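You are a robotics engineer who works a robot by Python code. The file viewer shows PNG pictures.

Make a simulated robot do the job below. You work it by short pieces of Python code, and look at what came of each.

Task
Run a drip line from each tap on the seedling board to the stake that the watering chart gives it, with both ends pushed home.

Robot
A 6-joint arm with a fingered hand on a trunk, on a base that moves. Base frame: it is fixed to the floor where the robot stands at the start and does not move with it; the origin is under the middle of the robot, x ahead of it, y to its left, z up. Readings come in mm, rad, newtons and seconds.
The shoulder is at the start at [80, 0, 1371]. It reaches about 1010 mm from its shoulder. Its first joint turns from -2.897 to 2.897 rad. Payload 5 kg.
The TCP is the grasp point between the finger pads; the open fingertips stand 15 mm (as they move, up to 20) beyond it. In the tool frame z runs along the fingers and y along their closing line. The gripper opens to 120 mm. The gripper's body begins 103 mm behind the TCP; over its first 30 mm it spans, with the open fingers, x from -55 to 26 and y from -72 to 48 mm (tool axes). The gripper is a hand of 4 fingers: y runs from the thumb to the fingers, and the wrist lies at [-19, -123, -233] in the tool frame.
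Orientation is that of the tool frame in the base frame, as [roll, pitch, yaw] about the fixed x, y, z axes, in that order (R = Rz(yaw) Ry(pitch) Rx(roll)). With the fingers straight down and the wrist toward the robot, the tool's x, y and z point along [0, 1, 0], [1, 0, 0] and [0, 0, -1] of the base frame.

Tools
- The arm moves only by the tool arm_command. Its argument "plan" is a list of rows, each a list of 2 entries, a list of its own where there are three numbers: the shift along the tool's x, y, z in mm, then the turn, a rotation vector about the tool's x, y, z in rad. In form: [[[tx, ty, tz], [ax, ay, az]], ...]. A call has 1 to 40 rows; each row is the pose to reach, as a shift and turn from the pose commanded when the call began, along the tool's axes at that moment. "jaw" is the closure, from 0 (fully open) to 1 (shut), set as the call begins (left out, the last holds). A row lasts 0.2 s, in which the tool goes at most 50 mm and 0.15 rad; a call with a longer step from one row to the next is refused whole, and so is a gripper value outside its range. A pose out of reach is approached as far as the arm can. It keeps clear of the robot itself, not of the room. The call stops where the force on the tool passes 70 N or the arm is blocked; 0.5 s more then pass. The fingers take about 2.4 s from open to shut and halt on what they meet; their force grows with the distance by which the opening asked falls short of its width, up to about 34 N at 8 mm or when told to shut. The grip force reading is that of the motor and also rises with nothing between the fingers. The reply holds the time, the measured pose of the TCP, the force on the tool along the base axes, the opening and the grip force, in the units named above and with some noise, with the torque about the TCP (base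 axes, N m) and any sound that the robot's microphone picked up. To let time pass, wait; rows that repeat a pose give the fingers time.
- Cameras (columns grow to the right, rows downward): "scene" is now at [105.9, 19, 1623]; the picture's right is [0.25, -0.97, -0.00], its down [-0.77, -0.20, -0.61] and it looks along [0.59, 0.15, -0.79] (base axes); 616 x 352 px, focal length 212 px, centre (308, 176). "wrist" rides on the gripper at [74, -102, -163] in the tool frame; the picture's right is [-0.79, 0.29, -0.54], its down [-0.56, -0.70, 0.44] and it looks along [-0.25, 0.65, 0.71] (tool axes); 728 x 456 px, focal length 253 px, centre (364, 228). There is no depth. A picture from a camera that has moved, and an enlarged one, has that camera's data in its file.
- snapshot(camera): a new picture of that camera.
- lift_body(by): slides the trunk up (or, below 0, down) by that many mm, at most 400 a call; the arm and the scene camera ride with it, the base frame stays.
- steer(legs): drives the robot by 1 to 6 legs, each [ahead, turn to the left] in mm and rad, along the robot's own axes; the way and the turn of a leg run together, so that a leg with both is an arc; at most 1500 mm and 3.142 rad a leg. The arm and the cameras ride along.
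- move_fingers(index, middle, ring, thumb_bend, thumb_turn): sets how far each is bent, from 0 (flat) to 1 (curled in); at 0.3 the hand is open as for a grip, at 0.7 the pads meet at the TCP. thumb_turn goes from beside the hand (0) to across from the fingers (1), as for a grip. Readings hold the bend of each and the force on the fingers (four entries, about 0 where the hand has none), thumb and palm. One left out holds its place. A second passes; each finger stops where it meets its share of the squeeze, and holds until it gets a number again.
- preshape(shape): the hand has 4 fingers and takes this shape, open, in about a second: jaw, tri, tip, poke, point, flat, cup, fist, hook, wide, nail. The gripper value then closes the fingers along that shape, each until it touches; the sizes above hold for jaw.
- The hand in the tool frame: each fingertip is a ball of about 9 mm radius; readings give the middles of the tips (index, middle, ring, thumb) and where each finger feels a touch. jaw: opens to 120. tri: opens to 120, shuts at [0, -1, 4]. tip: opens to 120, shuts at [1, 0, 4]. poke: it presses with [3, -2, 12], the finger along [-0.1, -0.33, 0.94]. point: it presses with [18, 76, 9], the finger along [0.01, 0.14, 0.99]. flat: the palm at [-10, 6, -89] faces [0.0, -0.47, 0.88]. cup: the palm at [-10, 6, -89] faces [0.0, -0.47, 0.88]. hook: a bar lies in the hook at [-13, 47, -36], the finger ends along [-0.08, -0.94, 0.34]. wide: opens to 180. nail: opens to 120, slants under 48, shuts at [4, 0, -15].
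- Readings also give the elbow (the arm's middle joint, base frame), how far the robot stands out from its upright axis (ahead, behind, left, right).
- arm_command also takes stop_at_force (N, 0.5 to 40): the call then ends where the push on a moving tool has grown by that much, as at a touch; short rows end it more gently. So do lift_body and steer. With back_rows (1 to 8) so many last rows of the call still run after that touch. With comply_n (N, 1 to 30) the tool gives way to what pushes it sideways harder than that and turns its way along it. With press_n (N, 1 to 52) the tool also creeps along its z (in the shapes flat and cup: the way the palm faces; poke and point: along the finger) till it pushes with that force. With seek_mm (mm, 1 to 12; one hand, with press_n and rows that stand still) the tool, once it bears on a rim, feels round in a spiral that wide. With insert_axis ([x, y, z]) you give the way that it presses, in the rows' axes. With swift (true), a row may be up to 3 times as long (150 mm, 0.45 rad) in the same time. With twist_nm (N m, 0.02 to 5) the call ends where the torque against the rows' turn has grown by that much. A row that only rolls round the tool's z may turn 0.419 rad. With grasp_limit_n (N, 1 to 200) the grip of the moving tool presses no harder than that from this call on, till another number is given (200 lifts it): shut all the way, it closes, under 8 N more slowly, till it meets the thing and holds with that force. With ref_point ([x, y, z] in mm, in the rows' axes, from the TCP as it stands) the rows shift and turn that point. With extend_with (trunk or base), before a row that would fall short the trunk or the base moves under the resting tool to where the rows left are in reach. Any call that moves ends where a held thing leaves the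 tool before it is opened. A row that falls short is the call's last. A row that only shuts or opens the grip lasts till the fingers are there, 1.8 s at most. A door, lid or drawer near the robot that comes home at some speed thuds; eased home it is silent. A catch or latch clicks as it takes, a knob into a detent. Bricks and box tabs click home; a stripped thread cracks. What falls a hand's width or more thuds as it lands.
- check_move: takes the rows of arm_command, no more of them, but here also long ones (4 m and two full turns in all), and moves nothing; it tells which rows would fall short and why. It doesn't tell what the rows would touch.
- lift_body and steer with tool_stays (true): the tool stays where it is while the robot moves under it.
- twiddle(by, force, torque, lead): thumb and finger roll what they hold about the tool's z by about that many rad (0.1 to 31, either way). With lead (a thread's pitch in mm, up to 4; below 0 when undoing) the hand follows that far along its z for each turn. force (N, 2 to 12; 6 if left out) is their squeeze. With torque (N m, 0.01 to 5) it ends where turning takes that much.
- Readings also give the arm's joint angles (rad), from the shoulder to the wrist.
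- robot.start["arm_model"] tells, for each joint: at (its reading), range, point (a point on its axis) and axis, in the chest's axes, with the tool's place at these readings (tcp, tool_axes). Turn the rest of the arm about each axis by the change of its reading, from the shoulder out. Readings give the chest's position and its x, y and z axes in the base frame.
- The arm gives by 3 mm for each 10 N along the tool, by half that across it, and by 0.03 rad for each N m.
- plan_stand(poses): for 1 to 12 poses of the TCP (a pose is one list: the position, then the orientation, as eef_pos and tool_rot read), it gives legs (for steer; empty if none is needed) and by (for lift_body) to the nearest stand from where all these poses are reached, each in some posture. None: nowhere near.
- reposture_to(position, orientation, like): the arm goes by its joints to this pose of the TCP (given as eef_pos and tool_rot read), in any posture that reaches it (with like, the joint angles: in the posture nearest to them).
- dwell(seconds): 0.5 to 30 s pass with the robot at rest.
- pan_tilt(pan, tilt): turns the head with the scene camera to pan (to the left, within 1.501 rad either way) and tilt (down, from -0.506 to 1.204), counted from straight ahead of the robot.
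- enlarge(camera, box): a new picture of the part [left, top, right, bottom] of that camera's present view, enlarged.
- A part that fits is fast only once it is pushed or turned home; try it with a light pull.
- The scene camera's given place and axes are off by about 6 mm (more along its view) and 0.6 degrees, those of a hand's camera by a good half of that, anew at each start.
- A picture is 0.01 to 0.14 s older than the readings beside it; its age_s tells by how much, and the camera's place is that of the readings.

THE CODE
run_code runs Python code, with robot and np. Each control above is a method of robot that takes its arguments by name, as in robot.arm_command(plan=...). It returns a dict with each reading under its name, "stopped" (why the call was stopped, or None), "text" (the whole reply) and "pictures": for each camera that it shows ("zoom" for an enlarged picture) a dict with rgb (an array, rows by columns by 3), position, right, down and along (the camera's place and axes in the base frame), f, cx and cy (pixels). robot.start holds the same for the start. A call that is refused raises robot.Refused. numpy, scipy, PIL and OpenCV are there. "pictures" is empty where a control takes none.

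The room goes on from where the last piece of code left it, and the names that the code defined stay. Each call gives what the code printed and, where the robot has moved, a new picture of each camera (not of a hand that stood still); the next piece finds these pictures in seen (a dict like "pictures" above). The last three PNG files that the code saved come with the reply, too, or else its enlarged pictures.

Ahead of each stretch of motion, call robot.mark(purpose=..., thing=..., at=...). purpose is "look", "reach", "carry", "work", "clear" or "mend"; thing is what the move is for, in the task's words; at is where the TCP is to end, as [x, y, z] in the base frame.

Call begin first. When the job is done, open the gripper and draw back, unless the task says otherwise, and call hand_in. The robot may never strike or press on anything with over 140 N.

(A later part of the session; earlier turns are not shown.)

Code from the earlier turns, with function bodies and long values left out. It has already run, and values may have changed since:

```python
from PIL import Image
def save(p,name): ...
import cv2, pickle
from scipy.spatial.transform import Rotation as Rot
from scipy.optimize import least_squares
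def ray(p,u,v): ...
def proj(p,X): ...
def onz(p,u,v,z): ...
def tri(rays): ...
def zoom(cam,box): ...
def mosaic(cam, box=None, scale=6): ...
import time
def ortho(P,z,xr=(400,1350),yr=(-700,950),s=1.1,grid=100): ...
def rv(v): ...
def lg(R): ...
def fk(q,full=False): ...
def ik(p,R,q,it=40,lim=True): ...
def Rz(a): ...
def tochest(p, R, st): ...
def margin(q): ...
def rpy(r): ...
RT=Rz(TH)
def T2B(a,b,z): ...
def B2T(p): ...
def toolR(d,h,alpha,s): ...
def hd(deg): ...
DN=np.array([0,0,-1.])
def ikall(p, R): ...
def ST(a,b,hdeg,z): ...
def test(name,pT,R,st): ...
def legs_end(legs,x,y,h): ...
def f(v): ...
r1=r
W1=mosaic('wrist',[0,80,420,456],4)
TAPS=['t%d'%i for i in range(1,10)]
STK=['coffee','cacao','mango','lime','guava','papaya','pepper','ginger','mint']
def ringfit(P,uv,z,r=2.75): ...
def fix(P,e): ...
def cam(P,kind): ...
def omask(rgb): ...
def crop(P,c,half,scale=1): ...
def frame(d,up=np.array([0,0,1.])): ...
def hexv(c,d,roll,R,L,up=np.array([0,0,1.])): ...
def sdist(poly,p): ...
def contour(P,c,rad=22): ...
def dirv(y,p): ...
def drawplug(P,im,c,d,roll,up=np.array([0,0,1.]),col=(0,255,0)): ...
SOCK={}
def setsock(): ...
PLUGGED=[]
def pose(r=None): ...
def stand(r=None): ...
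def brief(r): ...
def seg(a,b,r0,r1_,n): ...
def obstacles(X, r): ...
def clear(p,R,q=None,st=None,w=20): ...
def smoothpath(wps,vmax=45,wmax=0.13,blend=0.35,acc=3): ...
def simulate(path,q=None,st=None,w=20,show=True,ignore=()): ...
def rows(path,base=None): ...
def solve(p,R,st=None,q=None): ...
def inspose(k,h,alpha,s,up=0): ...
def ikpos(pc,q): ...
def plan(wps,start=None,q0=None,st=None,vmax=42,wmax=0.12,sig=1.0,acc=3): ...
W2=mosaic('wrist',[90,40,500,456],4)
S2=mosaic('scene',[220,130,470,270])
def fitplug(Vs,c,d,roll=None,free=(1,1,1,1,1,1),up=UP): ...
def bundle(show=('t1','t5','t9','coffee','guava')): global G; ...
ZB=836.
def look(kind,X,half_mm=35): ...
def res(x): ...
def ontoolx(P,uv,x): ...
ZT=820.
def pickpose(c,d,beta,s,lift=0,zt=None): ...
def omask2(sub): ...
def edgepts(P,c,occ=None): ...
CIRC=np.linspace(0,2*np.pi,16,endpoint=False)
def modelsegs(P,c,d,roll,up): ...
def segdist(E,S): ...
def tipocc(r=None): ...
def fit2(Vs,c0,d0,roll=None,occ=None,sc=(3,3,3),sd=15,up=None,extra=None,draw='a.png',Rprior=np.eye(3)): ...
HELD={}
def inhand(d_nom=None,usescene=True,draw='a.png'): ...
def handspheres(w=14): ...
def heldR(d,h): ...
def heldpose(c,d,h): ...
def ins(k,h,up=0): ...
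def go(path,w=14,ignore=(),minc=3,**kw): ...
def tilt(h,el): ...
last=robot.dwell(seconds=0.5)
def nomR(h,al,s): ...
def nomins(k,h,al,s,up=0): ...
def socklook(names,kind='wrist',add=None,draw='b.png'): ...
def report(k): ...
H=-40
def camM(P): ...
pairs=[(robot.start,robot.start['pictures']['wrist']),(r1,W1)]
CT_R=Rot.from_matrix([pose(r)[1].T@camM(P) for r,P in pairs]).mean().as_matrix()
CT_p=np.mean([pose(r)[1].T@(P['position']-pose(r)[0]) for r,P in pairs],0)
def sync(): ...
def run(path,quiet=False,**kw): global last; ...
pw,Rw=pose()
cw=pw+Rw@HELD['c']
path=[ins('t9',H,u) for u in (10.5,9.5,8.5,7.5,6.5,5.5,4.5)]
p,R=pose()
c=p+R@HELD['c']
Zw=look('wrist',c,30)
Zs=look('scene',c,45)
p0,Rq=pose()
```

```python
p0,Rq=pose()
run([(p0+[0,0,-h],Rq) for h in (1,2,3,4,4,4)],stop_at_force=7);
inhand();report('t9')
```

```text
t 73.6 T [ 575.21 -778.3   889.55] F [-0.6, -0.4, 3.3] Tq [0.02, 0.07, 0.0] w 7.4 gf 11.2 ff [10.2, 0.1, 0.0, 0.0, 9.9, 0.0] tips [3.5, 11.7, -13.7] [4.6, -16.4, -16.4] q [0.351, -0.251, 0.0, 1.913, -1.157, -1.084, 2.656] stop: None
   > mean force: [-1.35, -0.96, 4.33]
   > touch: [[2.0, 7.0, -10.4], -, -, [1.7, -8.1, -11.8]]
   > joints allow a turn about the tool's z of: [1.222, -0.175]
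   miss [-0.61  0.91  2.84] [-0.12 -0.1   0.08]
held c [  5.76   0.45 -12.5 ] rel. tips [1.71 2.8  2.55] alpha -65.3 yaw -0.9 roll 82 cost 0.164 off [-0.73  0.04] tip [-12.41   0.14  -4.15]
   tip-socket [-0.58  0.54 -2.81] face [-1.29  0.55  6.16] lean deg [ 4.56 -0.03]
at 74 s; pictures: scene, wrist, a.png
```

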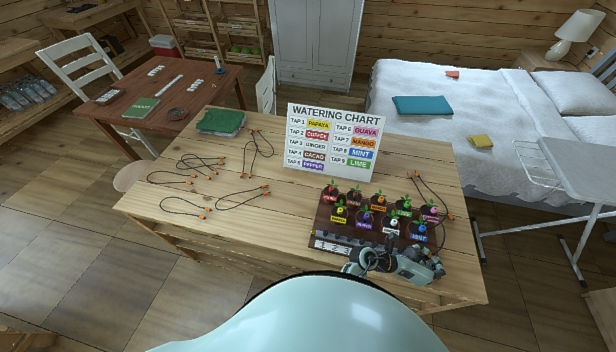

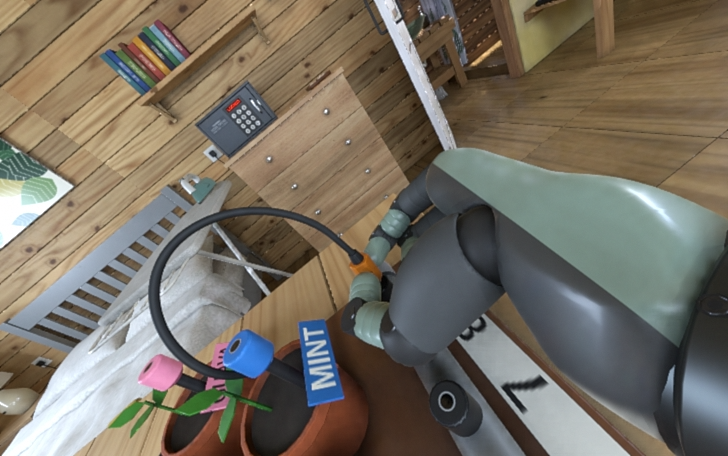

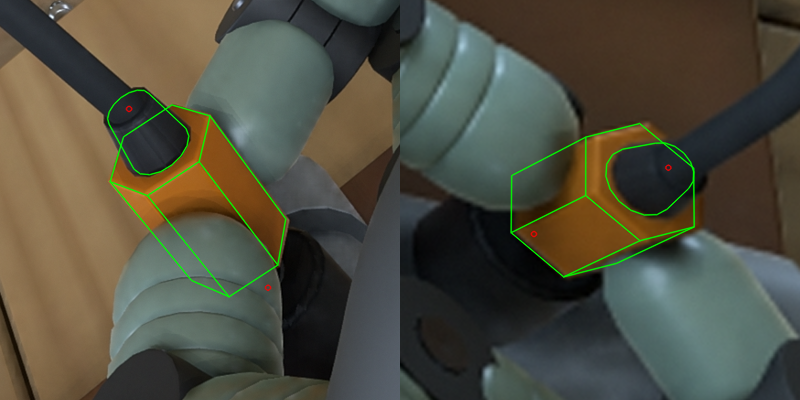

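```python
H=-41
path=[ins('t9',H,u) for u in (5,4,3,2,1,0,-1,-2,-2,-2)]
p0,Rq=pose();path[0]=(path[0][0],Rq@rv(0.5*lg(Rq.T@path[0][1])))
print(robot.check_move(plan=rows(path))['text'].split('\n')[0])
run(path,stop_at_force=9);
inhand();report('t9')
```

```text
every row is in reach
t 75.8 T [ 579.14 -780.1   882.77] F [-1.1, -1.1, 8.5] Tq [0.06, 0.1, 0.0] w 7.8 gf 11.0 ff [10.9, 0.0, 0.0, 0.1, 9.6, 0.1] tips [5.9, 12.4, -15.1] [4.0, -15.0, -17.0] q [0.344, -0.234, 0.0, 1.897, -1.147, -1.117, 2.58] stop: None
   > mean force: [-0.9, -1.43, 8.84]
   > touch: [[3.5, 5.8, -13.2], -, -, [4.3, -7.1, -16.6]]
   > joints allow a turn about the tool's z of: [1.222, -0.349]
   miss [ 2.57 -1.26  1.94] [ 0.15 -0.16 -0.02]
held c [ 10.03   0.54 -16.04] rel. tips [5.08 1.84 0.01] alpha -64.4 yaw 1.5 roll 79 cost 0.138 off [ 0.36 -1.69] tip [-8.    1.08 -7.39]
   tip-socket [ 1.19 -1.18 -3.7 ] face [ 1.29 -0.81  5.29] lean deg [-0.68 -2.36]
at 76 s; pictures: scene, wrist, a.png
```

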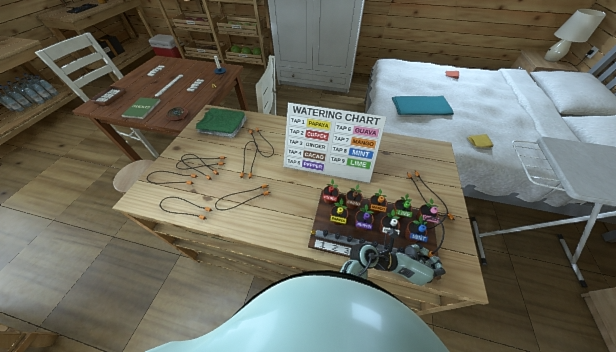

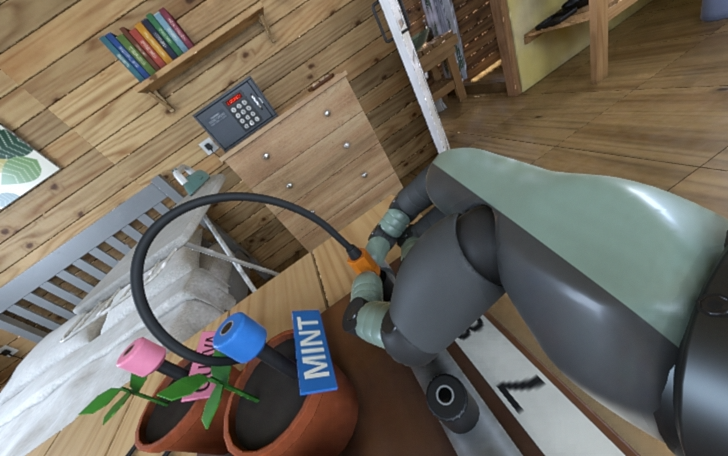

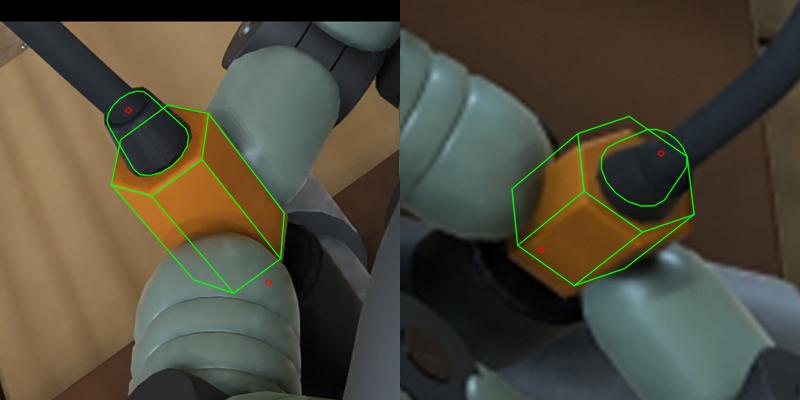

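```python
socklook(['t7','mint'],'wrist',draw='b.png');socklook(['mint','ginger','guava'],'scene',draw='c.png')
p,R=pose();Vs=HELD['Vs']
c,d,ro,cost,off=fit2(Vs,p+R@HELD['c'],R@HELD['d'],None,tipocc(),sc=(8,8,8));print(B2T(c+11*d-SOCK['t9']),B2T(c+20*d-SOCK['t9']),np.degrees(B2T(d)[:2]),cost,off)
ims=[]
for P in Vs:
    s=P['f']/((c-P['position'])@P['along']);Q=crop(P,proj(P,c+8*d),22*s,700/(44*s));im=Q['rgb'].copy();im=(255*(im/255.)**0.55).astype(np.uint8)
    for rr in (3.2,9):
        for u in proj(Q,SOCK['t9']+rr*np.stack([np.cos(CIRC),np.sin(CIRC),0*CIRC],1)): cv2.circle(im,(int(u[0]),int(u[1])),2,(255,0,0),-1)
    drawplug(Q,im,c,d,ro,frame(R@HELD['d'])[1]);ims.append(cv2.resize(im,(700,700)))
Image.fromarray(np.hstack(ims)).save('a.png')
```

```text
t7 seen-model [ 1.3  -0.11  0.16] r 3.32
mint seen-model [0.27 0.04 0.27] r 1.38
mint seen-model [-0.26  0.09 -0.19] r 3.24
ginger seen-model [-0.25  0.11 -0.18] r 3.36
guava seen-model [-0.18  0.07 -0.16] r 3.28
[ 1.42 -0.38  5.26] [ 1.39 -0.57 -3.74] [-0.18 -1.18] 0.14414316866571955 [ 0.28 -1.65]
at 76 s; pictures: b.png, c.png, a.png
```

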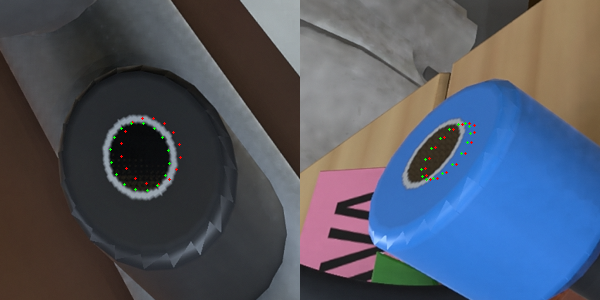

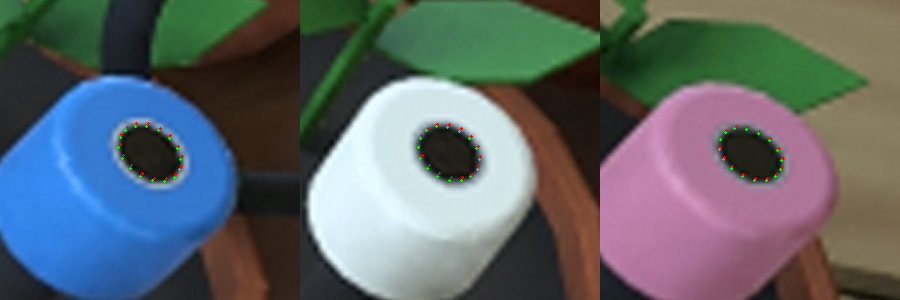

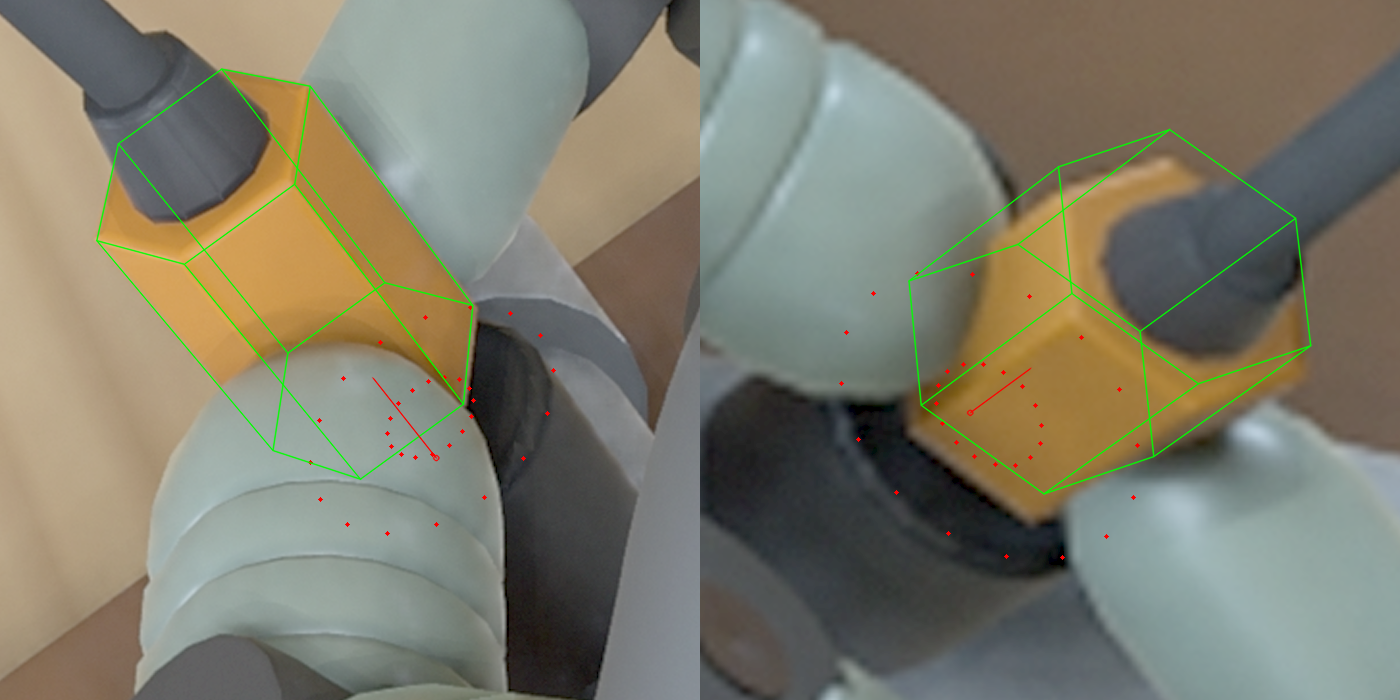

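```python
p0,Rq=pose()
run([(p0+[0,0,1.0],Rq)],jaw=0.81)
p0,Rq=pose()
run([(p0+RT@np.array([-1.0,0.5,h]),Rq) for h in (4,8.5)])
def plugat(k,face=5,d0=DN,usewrist=True,draw='a.png'):
    c0=SOCK[k]+[0,0,11+face];Vs=([look('wrist',c0,28)] if usewrist else [])+[look('scene',c0,40)]
    c,d,ro,cost,off=fit2(Vs,c0,d0,None,tipocc(),sc=(2,2,6),sd=8,draw=draw)
    print('   plug at',k,'face',B2T(c+11*d-SOCK[k]),'lean',np.degrees(B2T(d)[:2]),'cost %.3f'%cost,'off',off);return c,d
c,d=plugat('t9');p,R=pose();m=p+R@(np.array(last['fingertips'][0])+last['fingertips'][3])/2;print('tips-plug',B2T(m-c))
```

```text
t 78.2 T [ 579.23 -779.42  879.66] F [0.5, -0.3, 0.2] Tq [-0.01, 0.02, 0.0] w 23.7 gf 0.1 ff [0.0, 0.0, 0.0, 0.1, 0.0, 0.0] tips [3.3, 20.2, -14.4] [3.1, -21.7, -17.1] q [0.34, -0.232, 0.0, 1.892, -1.15, -1.121, 2.583] stop: None
   > joints allow a turn about the tool's z of: [1.222, -0.349]
   miss [ 0.08  0.68 -4.11] [ 0.04  0.23 -0.1 ]
t 79.0 T [ 577.54 -780.17  888.82] F [-0.5, 0.1, 0.3] Tq [-0.02, -0.02, 0.01] w 23.6 gf 0.0 ff [0.1, 0.1, 0.0, 0.0, 0.0, 0.0] tips [3.3, 20.2, -14.4] [3.6, -22.1, -16.2] q [0.344, -0.234, 0.0, 1.922, -1.138, -1.129, 2.557] stop: None
   > joints allow a turn about the tool's z of: [1.222, -0.349]
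   miss [-0.68 -1.25  0.66] [-0.03  0.01  0.05]
   plug at t9 face [0.34 0.34 5.25] lean [-1.   -2.27] cost 0.130 off [ 0.11 -0.71]
tips-plug [-1.31  1.21 -0.16]
at 79 s; pictures: scene, wrist, a.png
```

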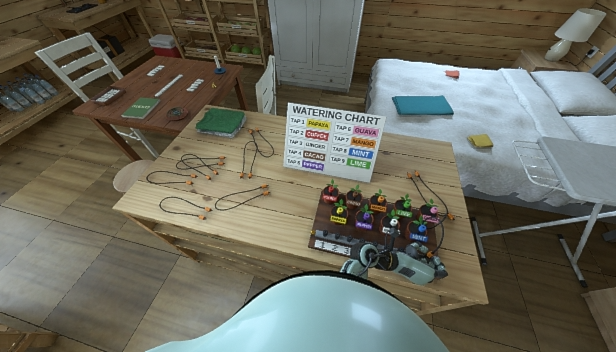

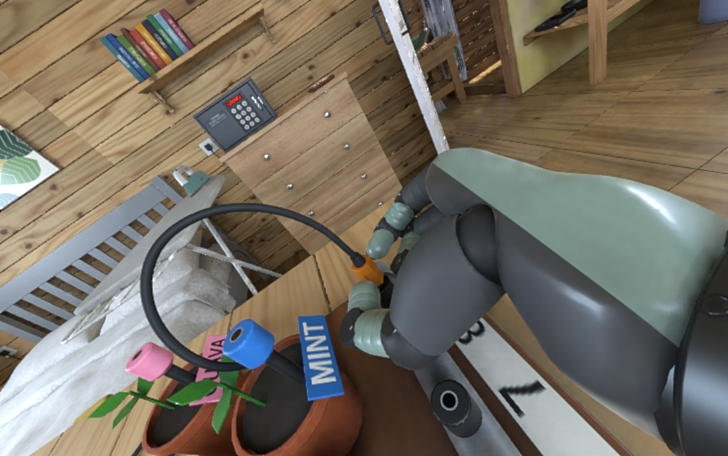

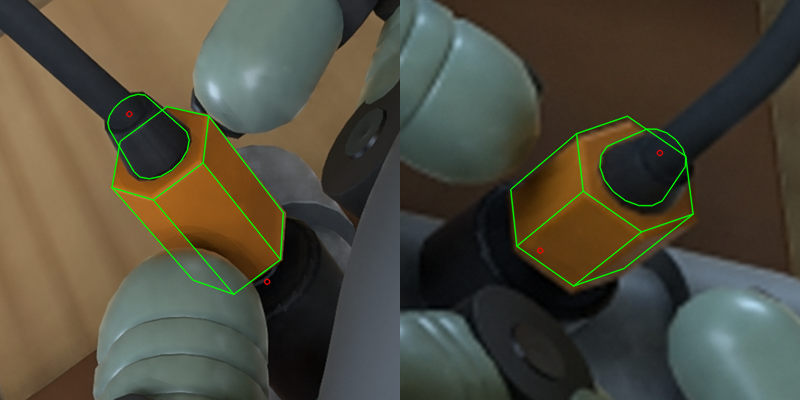

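```python
p0,Rq=pose()
p1=p0+RT@np.array([1.0,-1.3,4.0])
run([(p1,Rq)]*2,quiet=True)
p0,Rq=pose()
run([(p0,Rq)]*4,jaw=1.0,grasp_limit_n=18)
p0,Rq=pose()
run([(p0+[0,0,-h],Rq) for h in (2,4,5.5,7,8.5,10,11,12,12,12)],stop_at_force=18)
c,d=plugat('t9',2);p,R=pose();m=p+R@(np.array(last['fingertips'][0])+last['fingertips'][3])/2;print('tips-plug',B2T(m-c))
```

```text
t 81.7 T [ 578.4  -781.86  893.09] F [-0.5, -1.5, -0.1] Tq [0.0, -0.07, -0.05] w 7.5 gf 18.7 ff [15.5, 0.0, 0.1, 0.1, 14.7, 0.0] tips [5.0, 11.3, -14.4] [3.0, -15.9, -17.2] q [0.347, -0.23, 0.0, 1.927, -1.133, -1.131, 2.545] stop: None
   > mean force: [-0.2, -0.54, 0.09]
   > touch: [[2.6, 4.9, -13.6], -, -, [3.3, -9.3, -15.3]]
   > joints allow a turn about the tool's z of: [1.222, -0.349]
   miss [-0.23 -0.03 -0.13] [-0.02 -0.02  0.02]
t 83.8 T [ 578.92 -782.13  886.2 ] F [0.0, -5.3, 10.9] Tq [0.09, 0.16, 0.05] w 7.6 gf 18.2 ff [19.7, 0.0, 0.1, 0.1, 15.0, 0.0] tips [5.0, 11.3, -14.4] [3.9, -16.3, -18.1] q [0.347, -0.23, 0.0, 1.904, -1.143, -1.119, 2.567] stop: None
   > mean force: [-0.19, -4.2, 11.27]
   > touch: [[3.9, 4.7, -13.0], -, -, [5.3, -8.3, -16.1]]
   > joints allow a turn about the tool's z of: [1.222, -0.349]
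   > heard: snap
   miss [ 0.52 -0.27  5.1 ] [ 0.02 -0.11  0.14]
   plug at t9 face [0.35 0.12 1.04] lean [ 1.44 -1.85] cost 0.167 off [ 0.52 -1.25]
tips-plug [1.17 1.05 2.66]
at 84 s; pictures: scene, wrist, a.png
```

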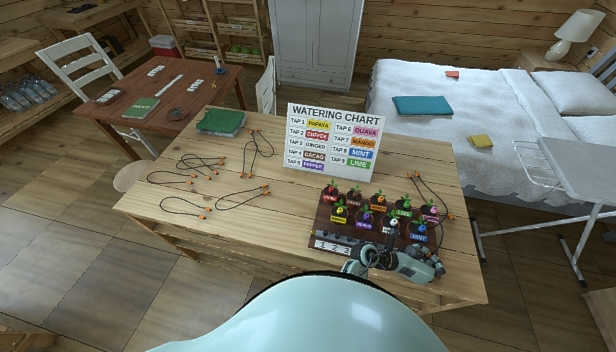

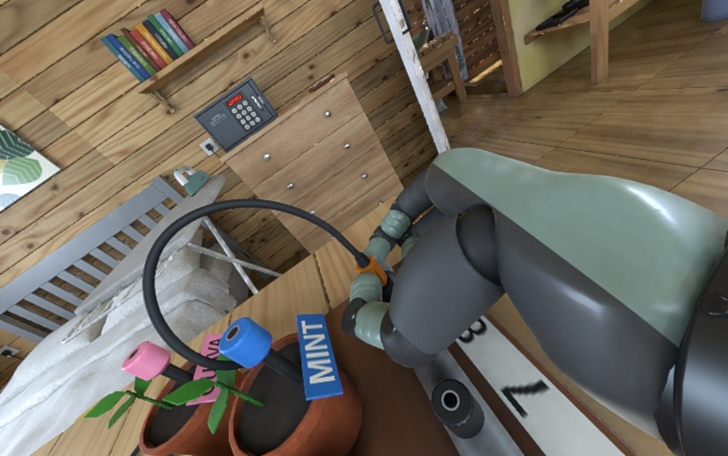

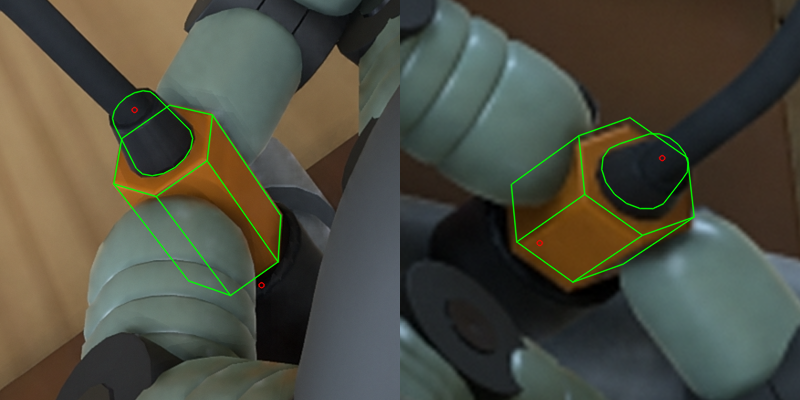

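```python
p0,Rq=pose()
robot.mark(purpose='clear',thing='first end of the drip line in tap 9',at=list(p0-hd(-41)*25+[0,0,12]))
run([(p0+[0,0,4.5],Rq)],jaw=0.78,quiet=True)
p0,Rq=pose()
run(plan([(p0-hd(-41)*25+[0,0,12],Rq)],vmax=20))
c,d=plugat('t9',0.5)
PLUGGED.append('t9')
Zw=look('wrist',SOCK['t9']+[0,0,5],25);save(Zw,'b.png')
S3=mosaic('scene',[390,170,480,270],6);save(S3,'c.png')
```

```text
t 86.1 T [ 560.57 -766.53  895.76] F [0.0, -0.4, 0.8] Tq [-0.02, 0.03, 0.02] w 27.7 gf 0.1 ff [0.0, 0.1, 0.0, 0.1, 0.0, 0.0] tips [3.8, 23.0, -15.2] [3.5, -22.8, -16.0] q [0.316, -0.283, 0.0, 1.979, -1.141, -1.157, 2.56] stop: None
   > joints allow a turn about the tool's z of: [1.222, 0.0]
   miss [ 1.39 -2.88 -0.98] [-0.08 -0.02  0.03]
   plug at t9 face [-0.93  1.14  1.4 ] lean [ 1.31 -1.74] cost 0.101 off [-0.15 -0.06]
at 86 s; pictures: scene, wrist, a.png, b.png, c.png
```

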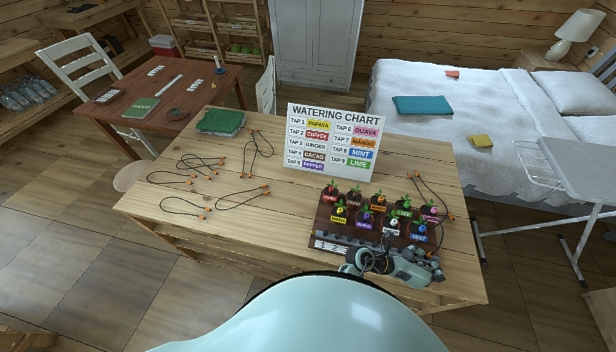

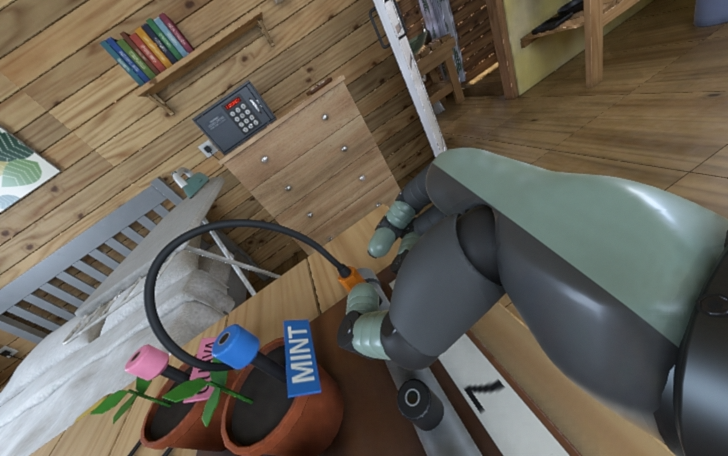

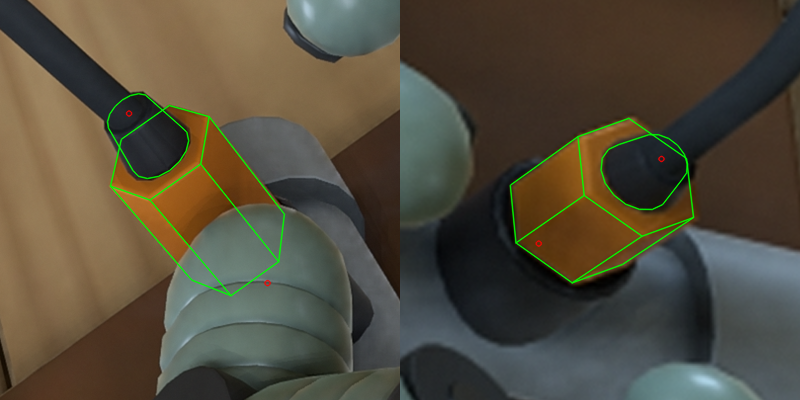

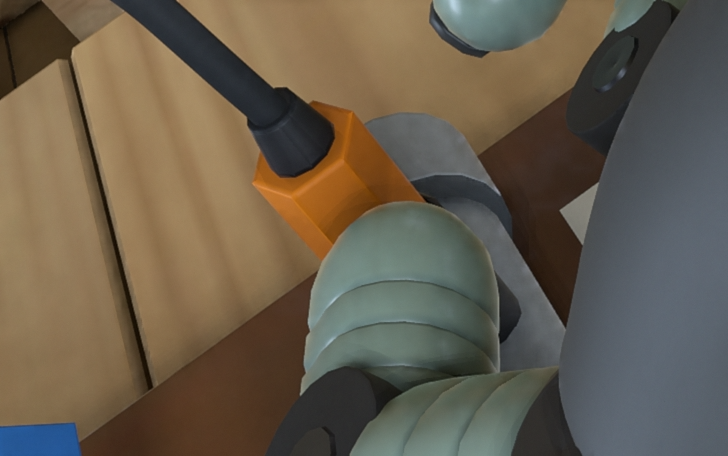

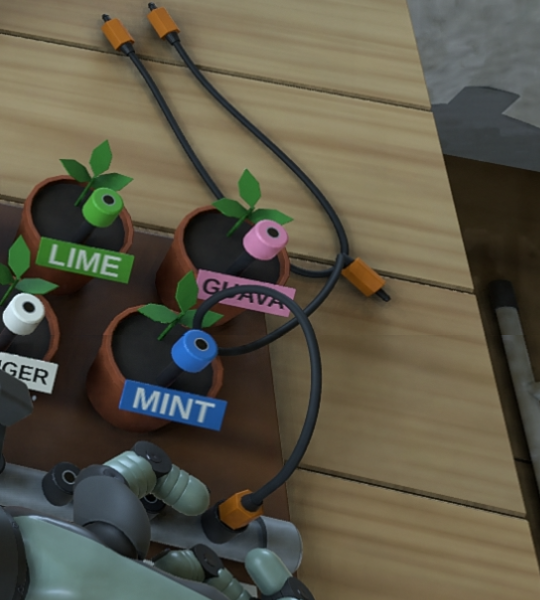

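```python
Zs=cam(zoom('scene',[428,202,464,226]),'scene');Zs=crop(Zs,(308,176),300,1.3);save(Zs,'a.png')
Zw=cam(zoom('wrist',[130,290,310,420]),'wrist');save(Zw,'b.png')
```

```text
at 86 s; pictures: a.png, b.png
```

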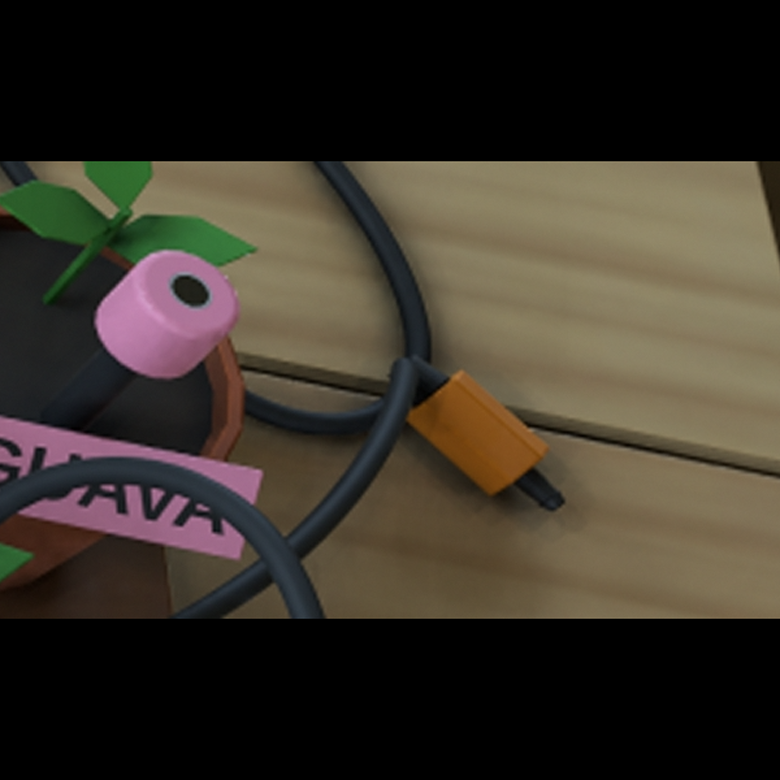

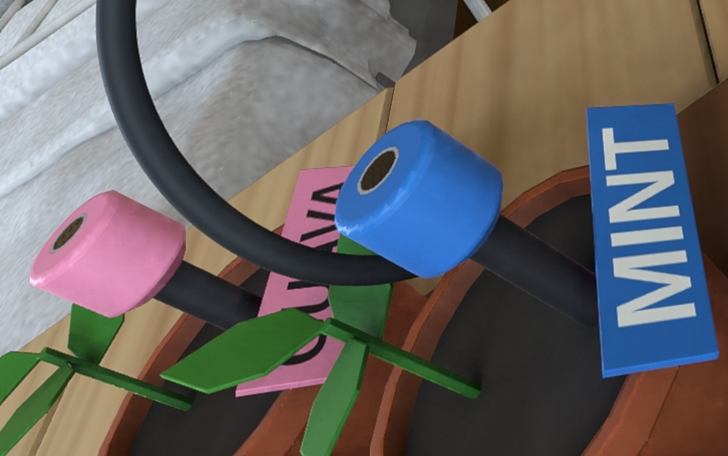

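```python
def rest(c,d,zt=None):
    s=np.sqrt(1-d[2]**2);low=min(c[2]+11*d[2]-8*s,c[2]-11*d[2]-8*s,c[2]+20*d[2]-2*s);return np.array([(low-(zt or ZT))/0.3])
c0=onz(Zs,479,433,830);d0=onz(Zs,555,503,824)-c0;d0/=np.linalg.norm(d0)
for dz in (0,-0.3,-0.6):
    dd=d0+[0,0,dz];dd/=np.linalg.norm(dd)
    cB,dB,ro,cost,_=fit2([Zs],c0,dd,None,None,sc=(10,10,10),sd=40,extra=lambda c,d:np.r_[rest(c,d),(proj(Zs,c+20*d)-[555,503])/3]);print(B2T(cB),B2T(dB),cost)
def azel(d): t=B2T(d);return np.degrees(np.arctan2(t[1],t[0])).round(1),np.degrees(np.arcsin(t[2])).round(1)
print(azel(dB))
```

```text
[ 781.33 -899.82  828.54] [-0.66 -0.74 -0.06] 0.11198851546303538
[ 781.33 -899.82  828.54] [-0.66 -0.74 -0.06] 0.1122311669531793
[ 781.33 -899.82  828.54] [-0.66 -0.74 -0.06] 0.11263454874666999
(np.float64(-131.7), np.float64(-3.4))
at 86 s; pictures: a.png
```

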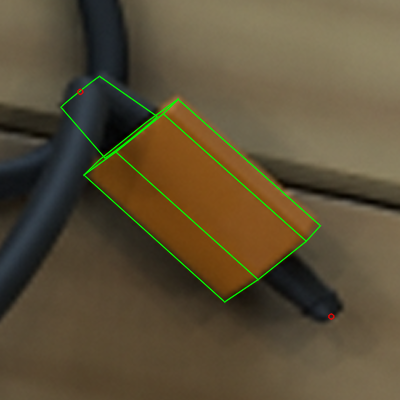

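```python
def scan(k,al,s,hs,st=None,w=18):
    for h in hs:
        p,R=nomins(k,h,al,s);q=solve(p,R,st)
        if q is None: print('  h',h,'unreachable');continue
        o=clear(p,R,q,st or stand(),w);o.pop(k);print('  h',h,q[[1,3,4,5,6]],[(a,round(b)) for a,b in sorted(o.items(),key=lambda t:t[1])[:3]])
for al in (55,65): print(al);scan('lime',al,-1,(-75,-60,-45,-30,-15,0,15,30))
BACK=2.0
def pick(c,d,beta,s,lift=0,zt=None,back=None):
    dh=np.array([d[0],d[1],0.]);dh/=np.linalg.norm(dh);return pickpose(c-dh*(BACK if back is None else back),dh,beta,s,lift+1.2,zt)
for be in (35,40,45):
    p,R=pick(cB,dB,be,-1);q=solve(p,R);print(be,q,[(a,round(b)) for a,b in sorted(clear(p,R,q,stand(),27).items(),key=lambda t:t[1])[:5]])
```

```text
55
  h -75 [ 0.5   1.28 -1.14 -2.06  2.75] [('leaf ginger', -15), ('leaf lime', -4), ('ginger', 11)]
  h -60 [ 0.35  1.52 -1.15 -1.88  2.55] [('leaf ginger', -12), ('leaf lime', -3), ('ginger', 2)]
  h -45 [ 0.2   1.73 -1.1  -1.67  2.38] [('leaf ginger', -5), ('leaf lime', 0), ('ginger', 1)]
  h -30 [ 0.08  1.9  -0.97 -1.43  2.2 ] [('leaf ginger', -5), ('leaf lime', 3), ('ginger', 7)]
  h -15 [-0.03  2.01 -0.76 -1.18  1.96] [('leaf mint', -1), ('leaf ginger', -1), ('leaf lime', 6)]
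  h 0 [-0.08  2.07 -0.4  -0.97  1.59] [('leaf mint', -15), ('mint', 1), ('leaf lime', 7)]
  h 15 [-0.08  2.07  0.08 -0.9   1.09] [('leaf mint', -15), ('mint', 1), ('leaf lime', 6)]
  h 30 [-0.01  2.    0.51 -1.01  0.64] [('leaf mint', -4), ('leaf lime', 2), ('leaf ginger', 6)]
65
  h -75 [ 0.49  1.2  -1.25 -2.    2.9 ] [('leaf ginger', -19), ('leaf lime', -5), ('mango', 4)]
  h -60 [ 0.31  1.47 -1.26 -1.8   2.72] [('leaf ginger', -16), ('ginger', -9), ('leaf pepper', -5)]
  h -45 [ 0.16  1.69 -1.21 -1.56  2.57] [('ginger', -15), ('leaf ginger', -11), ('leaf pepper', -4)]
  h -30 [ 0.02  1.86 -1.09 -1.29  2.42] [('leaf ginger', -16), ('ginger', -10), ('leaf lime', 3)]
  h -15 [-0.09  1.97 -0.87 -0.98  2.18] [('leaf mint', -2), ('leaf ginger', -2), ('ginger', 2)]
  h 0 [-0.14  2.02 -0.44 -0.72  1.74] [('leaf mint', -18), ('mint', -12), ('leaf ginger', 7)]
  h 15 [-0.13  2.01  0.24 -0.68  1.06] [('leaf mint', -19), ('mint', -15), ('leaf ginger', 3)]
  h 30 [-0.05  1.93  0.74 -0.87  0.55] [('leaf mint', -10), ('mint', -9), ('leaf ginger', 2)]
35 [ 0.48  0.62  0.    0.93 -0.77 -1.03  0.27] [('leaf guava', -29), ('pot guava', -3), ('table', 0), ('guava', 1), ('pot lime', 12)]
40 [ 0.46  0.64  0.    0.87 -0.87 -1.04  0.31] [('leaf guava', -31), ('pot guava', -7), ('table', 0), ('leaf lime', 4), ('guava', 4)]
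45 [ 0.43  0.67  0.    0.78 -0.98 -1.04  0.37] [('leaf guava', -26), ('pot guava', -9), ('leaf lime', -8), ('table', 0), ('guava', 9)]
at 86 s; pictures: none, as the robot has not moved
```

```python
W1c=cam(W1,'wrist');S2c=cam(S2,'scene');W2c=cam(W2,'wrist')
ob=[(W1c,'ginger',[(775,955),(1050,950),(935,828),(830,858),(1015,1030)]),(W1c,'pepper',[(380,790),(738,770),(480,675),(690,868)]),(S2c,'ginger',[(965,570),(1080,578),(1010,514)]),(S2c,'papaya',[(664,500),(770,505)])]
def res(x):
    return np.array([np.linalg.norm((onz(P,*uv,x[2])-SOCK[k]-RT@[x[0],x[1],0])[:2])-x[3] for P,k,L in ob for uv in L])
s=least_squares(res,[10,0,910,36]);print(s.x,s.fun)
print('label',[B2T(tri([ray(W1c,*a),ray(S2c,*b)])[0]-SOCK['ginger']) for a,b in (((757,988),(980,585)),((969,1084),(1078,603)),((932,1143),(1074,632)),((714,1048),(975,614)))])
print('leaf',[B2T(tri([ray(W1c,*a),ray(S2c,*b)])[0]-SOCK['ginger']) for a,b in (((1032,783),(1042,476)),((902,813),(1002,503)),((1067,910),(1078,527)))])
for psi in (-140,-150):
  for be in (35,40):
    p,R=pick(cB,hd(psi),be,-1);q=solve(p,R);print(psi,be,q,[(a,round(b)) for a,b in sorted(clear(p,R,q,stand(),27).items(),key=lambda t:t[1])[:5]])
```

```text
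[ 13.88   0.21 891.3   34.78] [-0.46 -0.14 -0.18  1.   -0.15 -0.24 -0.68  0.49  0.89  0.69  0.61 -0.1  -1.23 -0.49]
label [array([-13.02,  28.12, -39.56]), array([-13.12, -27.5 , -34.95]), array([-26.56, -28.45, -45.92]), array([-26.66,  27.91, -50.64])]
leaf [array([52.32,  1.63, -9.  ]), array([ 30.35,  24.05, -12.68]), array([ 33.61, -25.95, -28.28])]
-140 35 [ 0.46  0.71  0.    0.78 -0.85 -1.11  0.46] [('leaf guava', -20), ('table', 0), ('pot guava', 3), ('guava', 14), ('board', 16)]
-140 40 [ 0.44  0.75  0.    0.67 -0.95 -1.11  0.51] [('leaf guava', -16), ('table', 0), ('pot guava', 2), ('leaf lime', 11), ('board', 13)]
-150 35 [ 0.45  0.87  0.    0.47 -0.93 -1.16  0.72] [('leaf guava', -4), ('table', 0), ('pot guava', 12), ('board', 15), ('guava', 31)]
-150 40 None [('table', 0), ('leaf guava', 2), ('board', 12), ('pot guava', 14), ('leaf lime', 30)]
at 86 s; pictures: none, as the robot has not moved
```

```python
def obstacles(X,r):
    T=X@RT;a,b,z=T.T;out={}
    def box(a0,a1,b0,b1,z0,z1):
        q=np.stack([np.maximum(a0-a,a-a1),np.maximum(b0-b,b-b1),np.maximum(z0-z,z-z1)],1)
        return np.linalg.norm(np.maximum(q,0),axis=1)+np.minimum(q.max(1),0)-r
    def cyl(c,R,z1):
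        q=np.stack([np.hypot(a-c[0],b-c[1])-R,z-z1],1);return np.linalg.norm(np.maximum(q,0),axis=1)+np.minimum(q.max(1),0)-r
    out['table']=box(472,1260,-980,505,0,ZT);out['board']=box(518,776,-828,-358,0,ZB);out['pipe']=box(557,581,-805,-362,0,862)
    out['shirt']=box(985,1240,190,470,0,866)
    s=np.clip((z-ZT)/265,0,1);out['chart']=box(873+150*s,1100,-567,-143,0,1088)
    for k in TAPS+STK:
        c=B2T(SOCK[k]);out[k]=cyl(c,10.3 if k in STK else 9.3,c[2]+(30 if k in PLUGGED else 0))
        if k in STK: out['pot '+k]=np.minimum(cyl(c+[14,0,0],36,894),box(c[0]-27,c[0]-12,c[1]-28,c[1]+28,885,908));out['leaf '+k]=cyl(c+[34,0,0],22,938)
    return {k:v.min() for k,v in out.items()}
for psi,be in ((-132,40),(-136,40),(-136,43)):
    p,R=pick(cB,hd(psi),be,-1);q=solve(p,R);print(psi,be,q,[(a,round(b)) for a,b in sorted(clear(p,R,q,stand(),27).items(),key=lambda t:t[1])[:5]])
pp,Rp=pick(cB,hd(-136),40,-1,60)
robot.mark(purpose='reach',thing='second end of the drip line from tap 9',at=list(pp-[0,0,60]))
p0,Rq=pose()
path=plan([(T2B(545,-760,960),Rq),(T2B(570,-790,1075),None),(T2B(700,-870,1060),None),(pp+[0,0,50],Rp),(pp,Rp)])
go(path,w=27,ignore=('t9',))
```

```text
-132 40 [ 0.46  0.65  0.    0.86 -0.87 -1.04  0.32] [('leaf guava', -25), ('table', 0), ('guava', 5), ('leaf lime', 9), ('pot guava', 10)]
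-136 40 [ 0.45  0.69  0.    0.78 -0.91 -1.08  0.41] [('leaf guava', -23), ('table', 0), ('guava', 12), ('pot guava', 13), ('board', 13)]
-136 43 [ 0.43  0.71  0.    0.71 -0.98 -1.08  0.44] [('leaf guava', -24), ('table', 0), ('leaf lime', 9), ('pot guava', 11), ('board', 11)]
rows 23 ikerr 0.0 margin 0.24 dq 0.22 min|j6| 1.18 wd 693 qend [ 0.45  0.67  1.   -0.84 -1.21  0.24] [('leaf guava', (19, 22)), ('pot guava', (24, 22)), ('t8', (25, 0)), ('leaf lime', (26, 22))]
NOT RUN would fall short: row 1, 2, 3 (row 1: the arm would meet the robot's body; short by 14.0 mm and 0.0 rad; another posture of the arm reaches the last pose; with extend_with the robot looks for a place from which the rows are in reach)
Traceback (most recent call last):
  File "code55", line 22, in <module>
    go(path,w=27,ignore=('t9',))
    ~~^^^^^^^^^^^^^^^^^^^^^^^^^^
  File "code33", line 6, in go
    print('NOT RUN',txt.split('\n')[0]);raise RuntimeError('path')
                                        ^^^^^^^^^^^^^^^^^^^^^^^^^^
RuntimeError: path
at 86 s; pictures: scene, wrist
```

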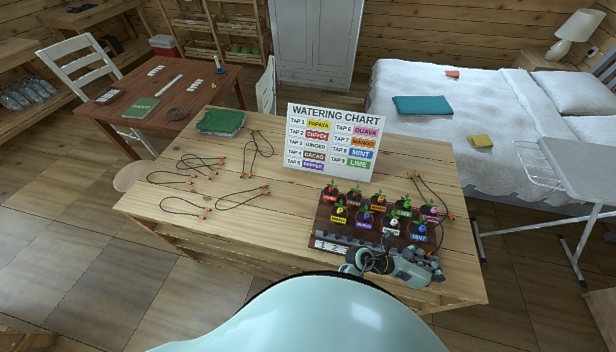

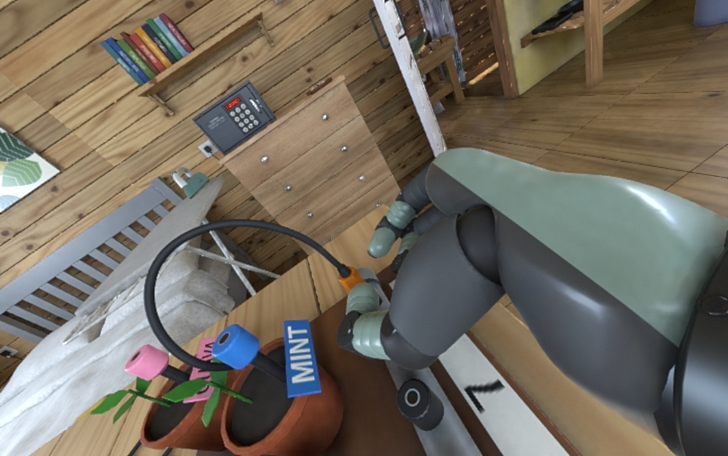

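```python
path=plan([(p0+RT@[0,-2,70],Rq),(T2B(590,-790,1075),None),(T2B(700,-870,1060),None),(pp+[0,0,50],Rp),(pp,Rp)])
go(path,w=27,ignore=('t9',))
Zw=look('wrist',cB,70);save(Zw,'b.png');Zs=look('scene',cB+[0,0,30],110);save(Zs,'c.png')
```

```text
rows 23 ikerr 0.0 margin 0.28 dq 0.21 min|j6| 1.18 wd 693 qend [ 0.45  0.67  1.   -0.84 -1.21  0.24] [('leaf guava', (19, 22)), ('pot guava', (24, 22)), ('pot mint', (25, 0)), ('t8', (26, 0))]
t 91.2 T [ 772.55 -906.6   879.46] F [-0.4, -0.4, -1.5] Tq [-0.01, -0.05, -0.01] w 27.7 gf 0.0 ff [0.0, 0.0, 0.1, 0.0, 0.0, 0.0] tips [3.8, 23.0, -15.2] [3.5, -22.8, -16.0] q [0.45, 0.661, 0.0, 0.998, -0.846, -1.204, 0.244] stop: None
   > joints allow a turn about the tool's z of: [0.524, -1.222]
   miss [-2.08  1.9  -3.09] [-0.08  0.25  0.  ]
at 91 s; pictures: scene, wrist, b.png, c.png
```

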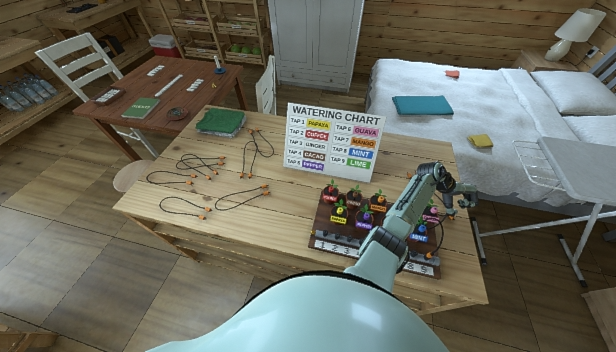

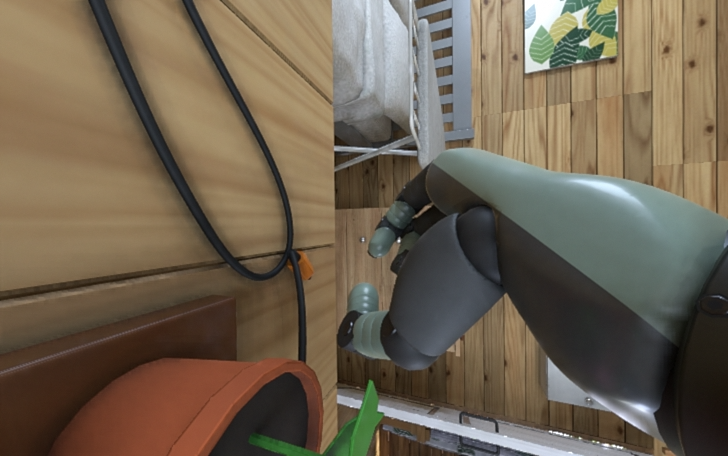

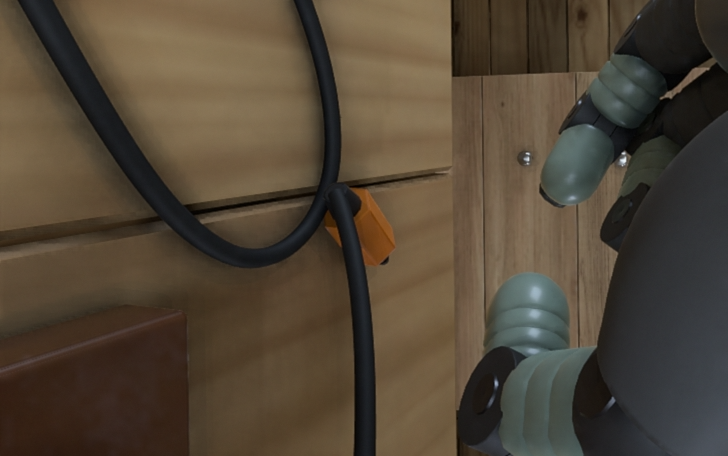

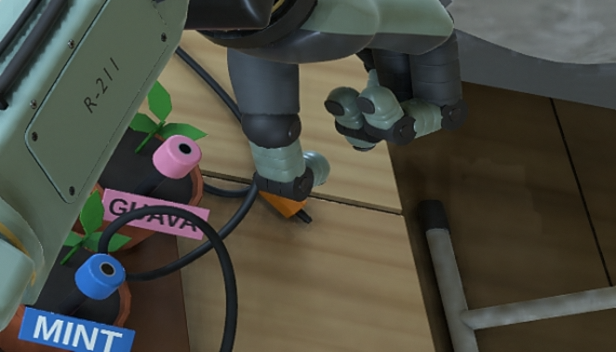

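```python
def curve(Pa,La,Pb,Lb):
    Lb=np.array(Lb,float);t=np.linspace(0,len(Lb)-1,200);D=np.stack([np.interp(t,range(len(Lb)),Lb[:,i]) for i in (0,1)],1);out=[]
    for uv in La:
        X,e=min((tri([ray(Pa,*uv),ray(Pb,*u)]) for u in D),key=lambda t:t[1][0]);out.append(X);print(B2T(X),round(e[0],1))
    return np.array(out)
CD=curve(Zw,[(340,198),(350,240),(358,290),(363,350),(365,400),(365,455)],Zs,[(256,185),(243,213),(222,237),(195,257),(165,272),(135,278)])
Zw2=look('wrist',cB,28);Zs2=look('scene',cB,40)
cB,dB,ro,cost,off=fit2([Zw2,Zs2],cB,dB,None,tipocc(),sc=(5,5,5));print(B2T(cB),azel(dB),cost,off)
p,R=pick(cB,hd(-136),40,-1);print(((CD-p)@R).round())
```

```text
[ 790.76 -888.24  826.17] 2.3
[ 781.48 -880.06  837.36] 0.4
[ 770.25 -872.56  845.32] 0.1
[ 757.85 -864.87  852.11] 0.1
[ 748.13 -859.29  856.24] 0.0
[ 739.   -852.56  860.83] 0.1
[ 781.76 -899.36  827.67] (np.float64(-129.2), np.float64(-5.6)) 0.17177399827607362 [-0.6   0.29]
[[ 17.  -3. -19.]
 [  8. -15. -27.]
 [  1. -28. -32.]
 [ -7. -42. -35.]
 [-12. -52. -37.]
 [-17. -63. -40.]]
at 91 s; pictures: a.png
```

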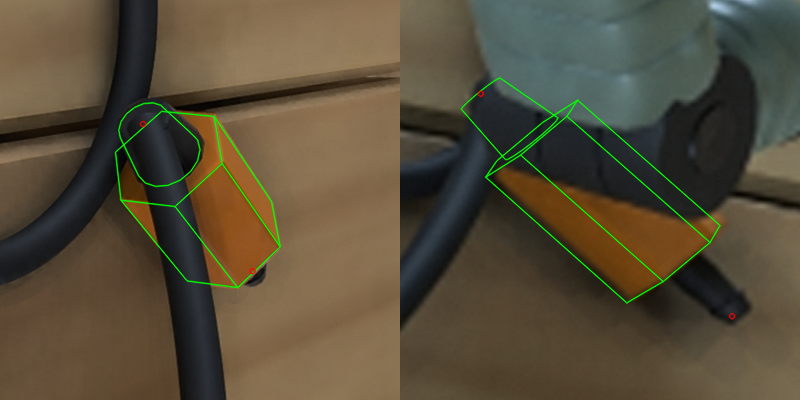

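```python
pp,Rp=pick(cB,hd(-133),40,-1);f_=hd(-133)
path=plan([(pp+f_*24+[0,0,22],Rp),(pp+f_*20+[0,0,7],Rp),(pp+[0,0,6],Rp)],vmax=14,sig=0.6)
go(path,w=27,ignore=('leaf guava',),minc=2)
Zw2=look('wrist',cB,28);Zs2=look('scene',cB,40)
cB,dB,ro,cost,off=fit2([Zw2,Zs2],cB,dB,None,tipocc(),sc=(5,5,5));print(B2T(cB),azel(dB),cost,off)
```

```text
rows 8 ikerr 0.0 margin 0.81 dq 0.04 min|j6| 1.06 wd 711 qend [ 0.45  0.65  0.87 -0.88 -1.06  0.32] [('guava', (4, 5)), ('table', (6, 7)), ('leaf lime', (9, 4)), ('pot guava', (13, 7))]
t 93.1 T [ 776.55 -910.12  830.44] F [-0.5, 0.2, -0.7] Tq [0.0, 0.0, -0.01] w 27.7 gf 0.1 ff [0.0, 0.0, 0.1, 0.0, 0.1, 0.1] tips [3.8, 23.0, -15.2] [3.5, -22.8, -16.0] q [0.456, 0.661, 0.0, 0.85, -0.881, -1.061, 0.332] stop: None
   > joints allow a turn about the tool's z of: [0.349, -1.222]
   miss [ 1.02 -1.73  1.89] [-0.14 -0.11  0.06]
[ 782.16 -899.76  830.59] (np.float64(-130.7), np.float64(-8.5)) 0.20351945335702257 [ 0.4  -0.03]
at 93 s; pictures: scene, wrist, a.png
```

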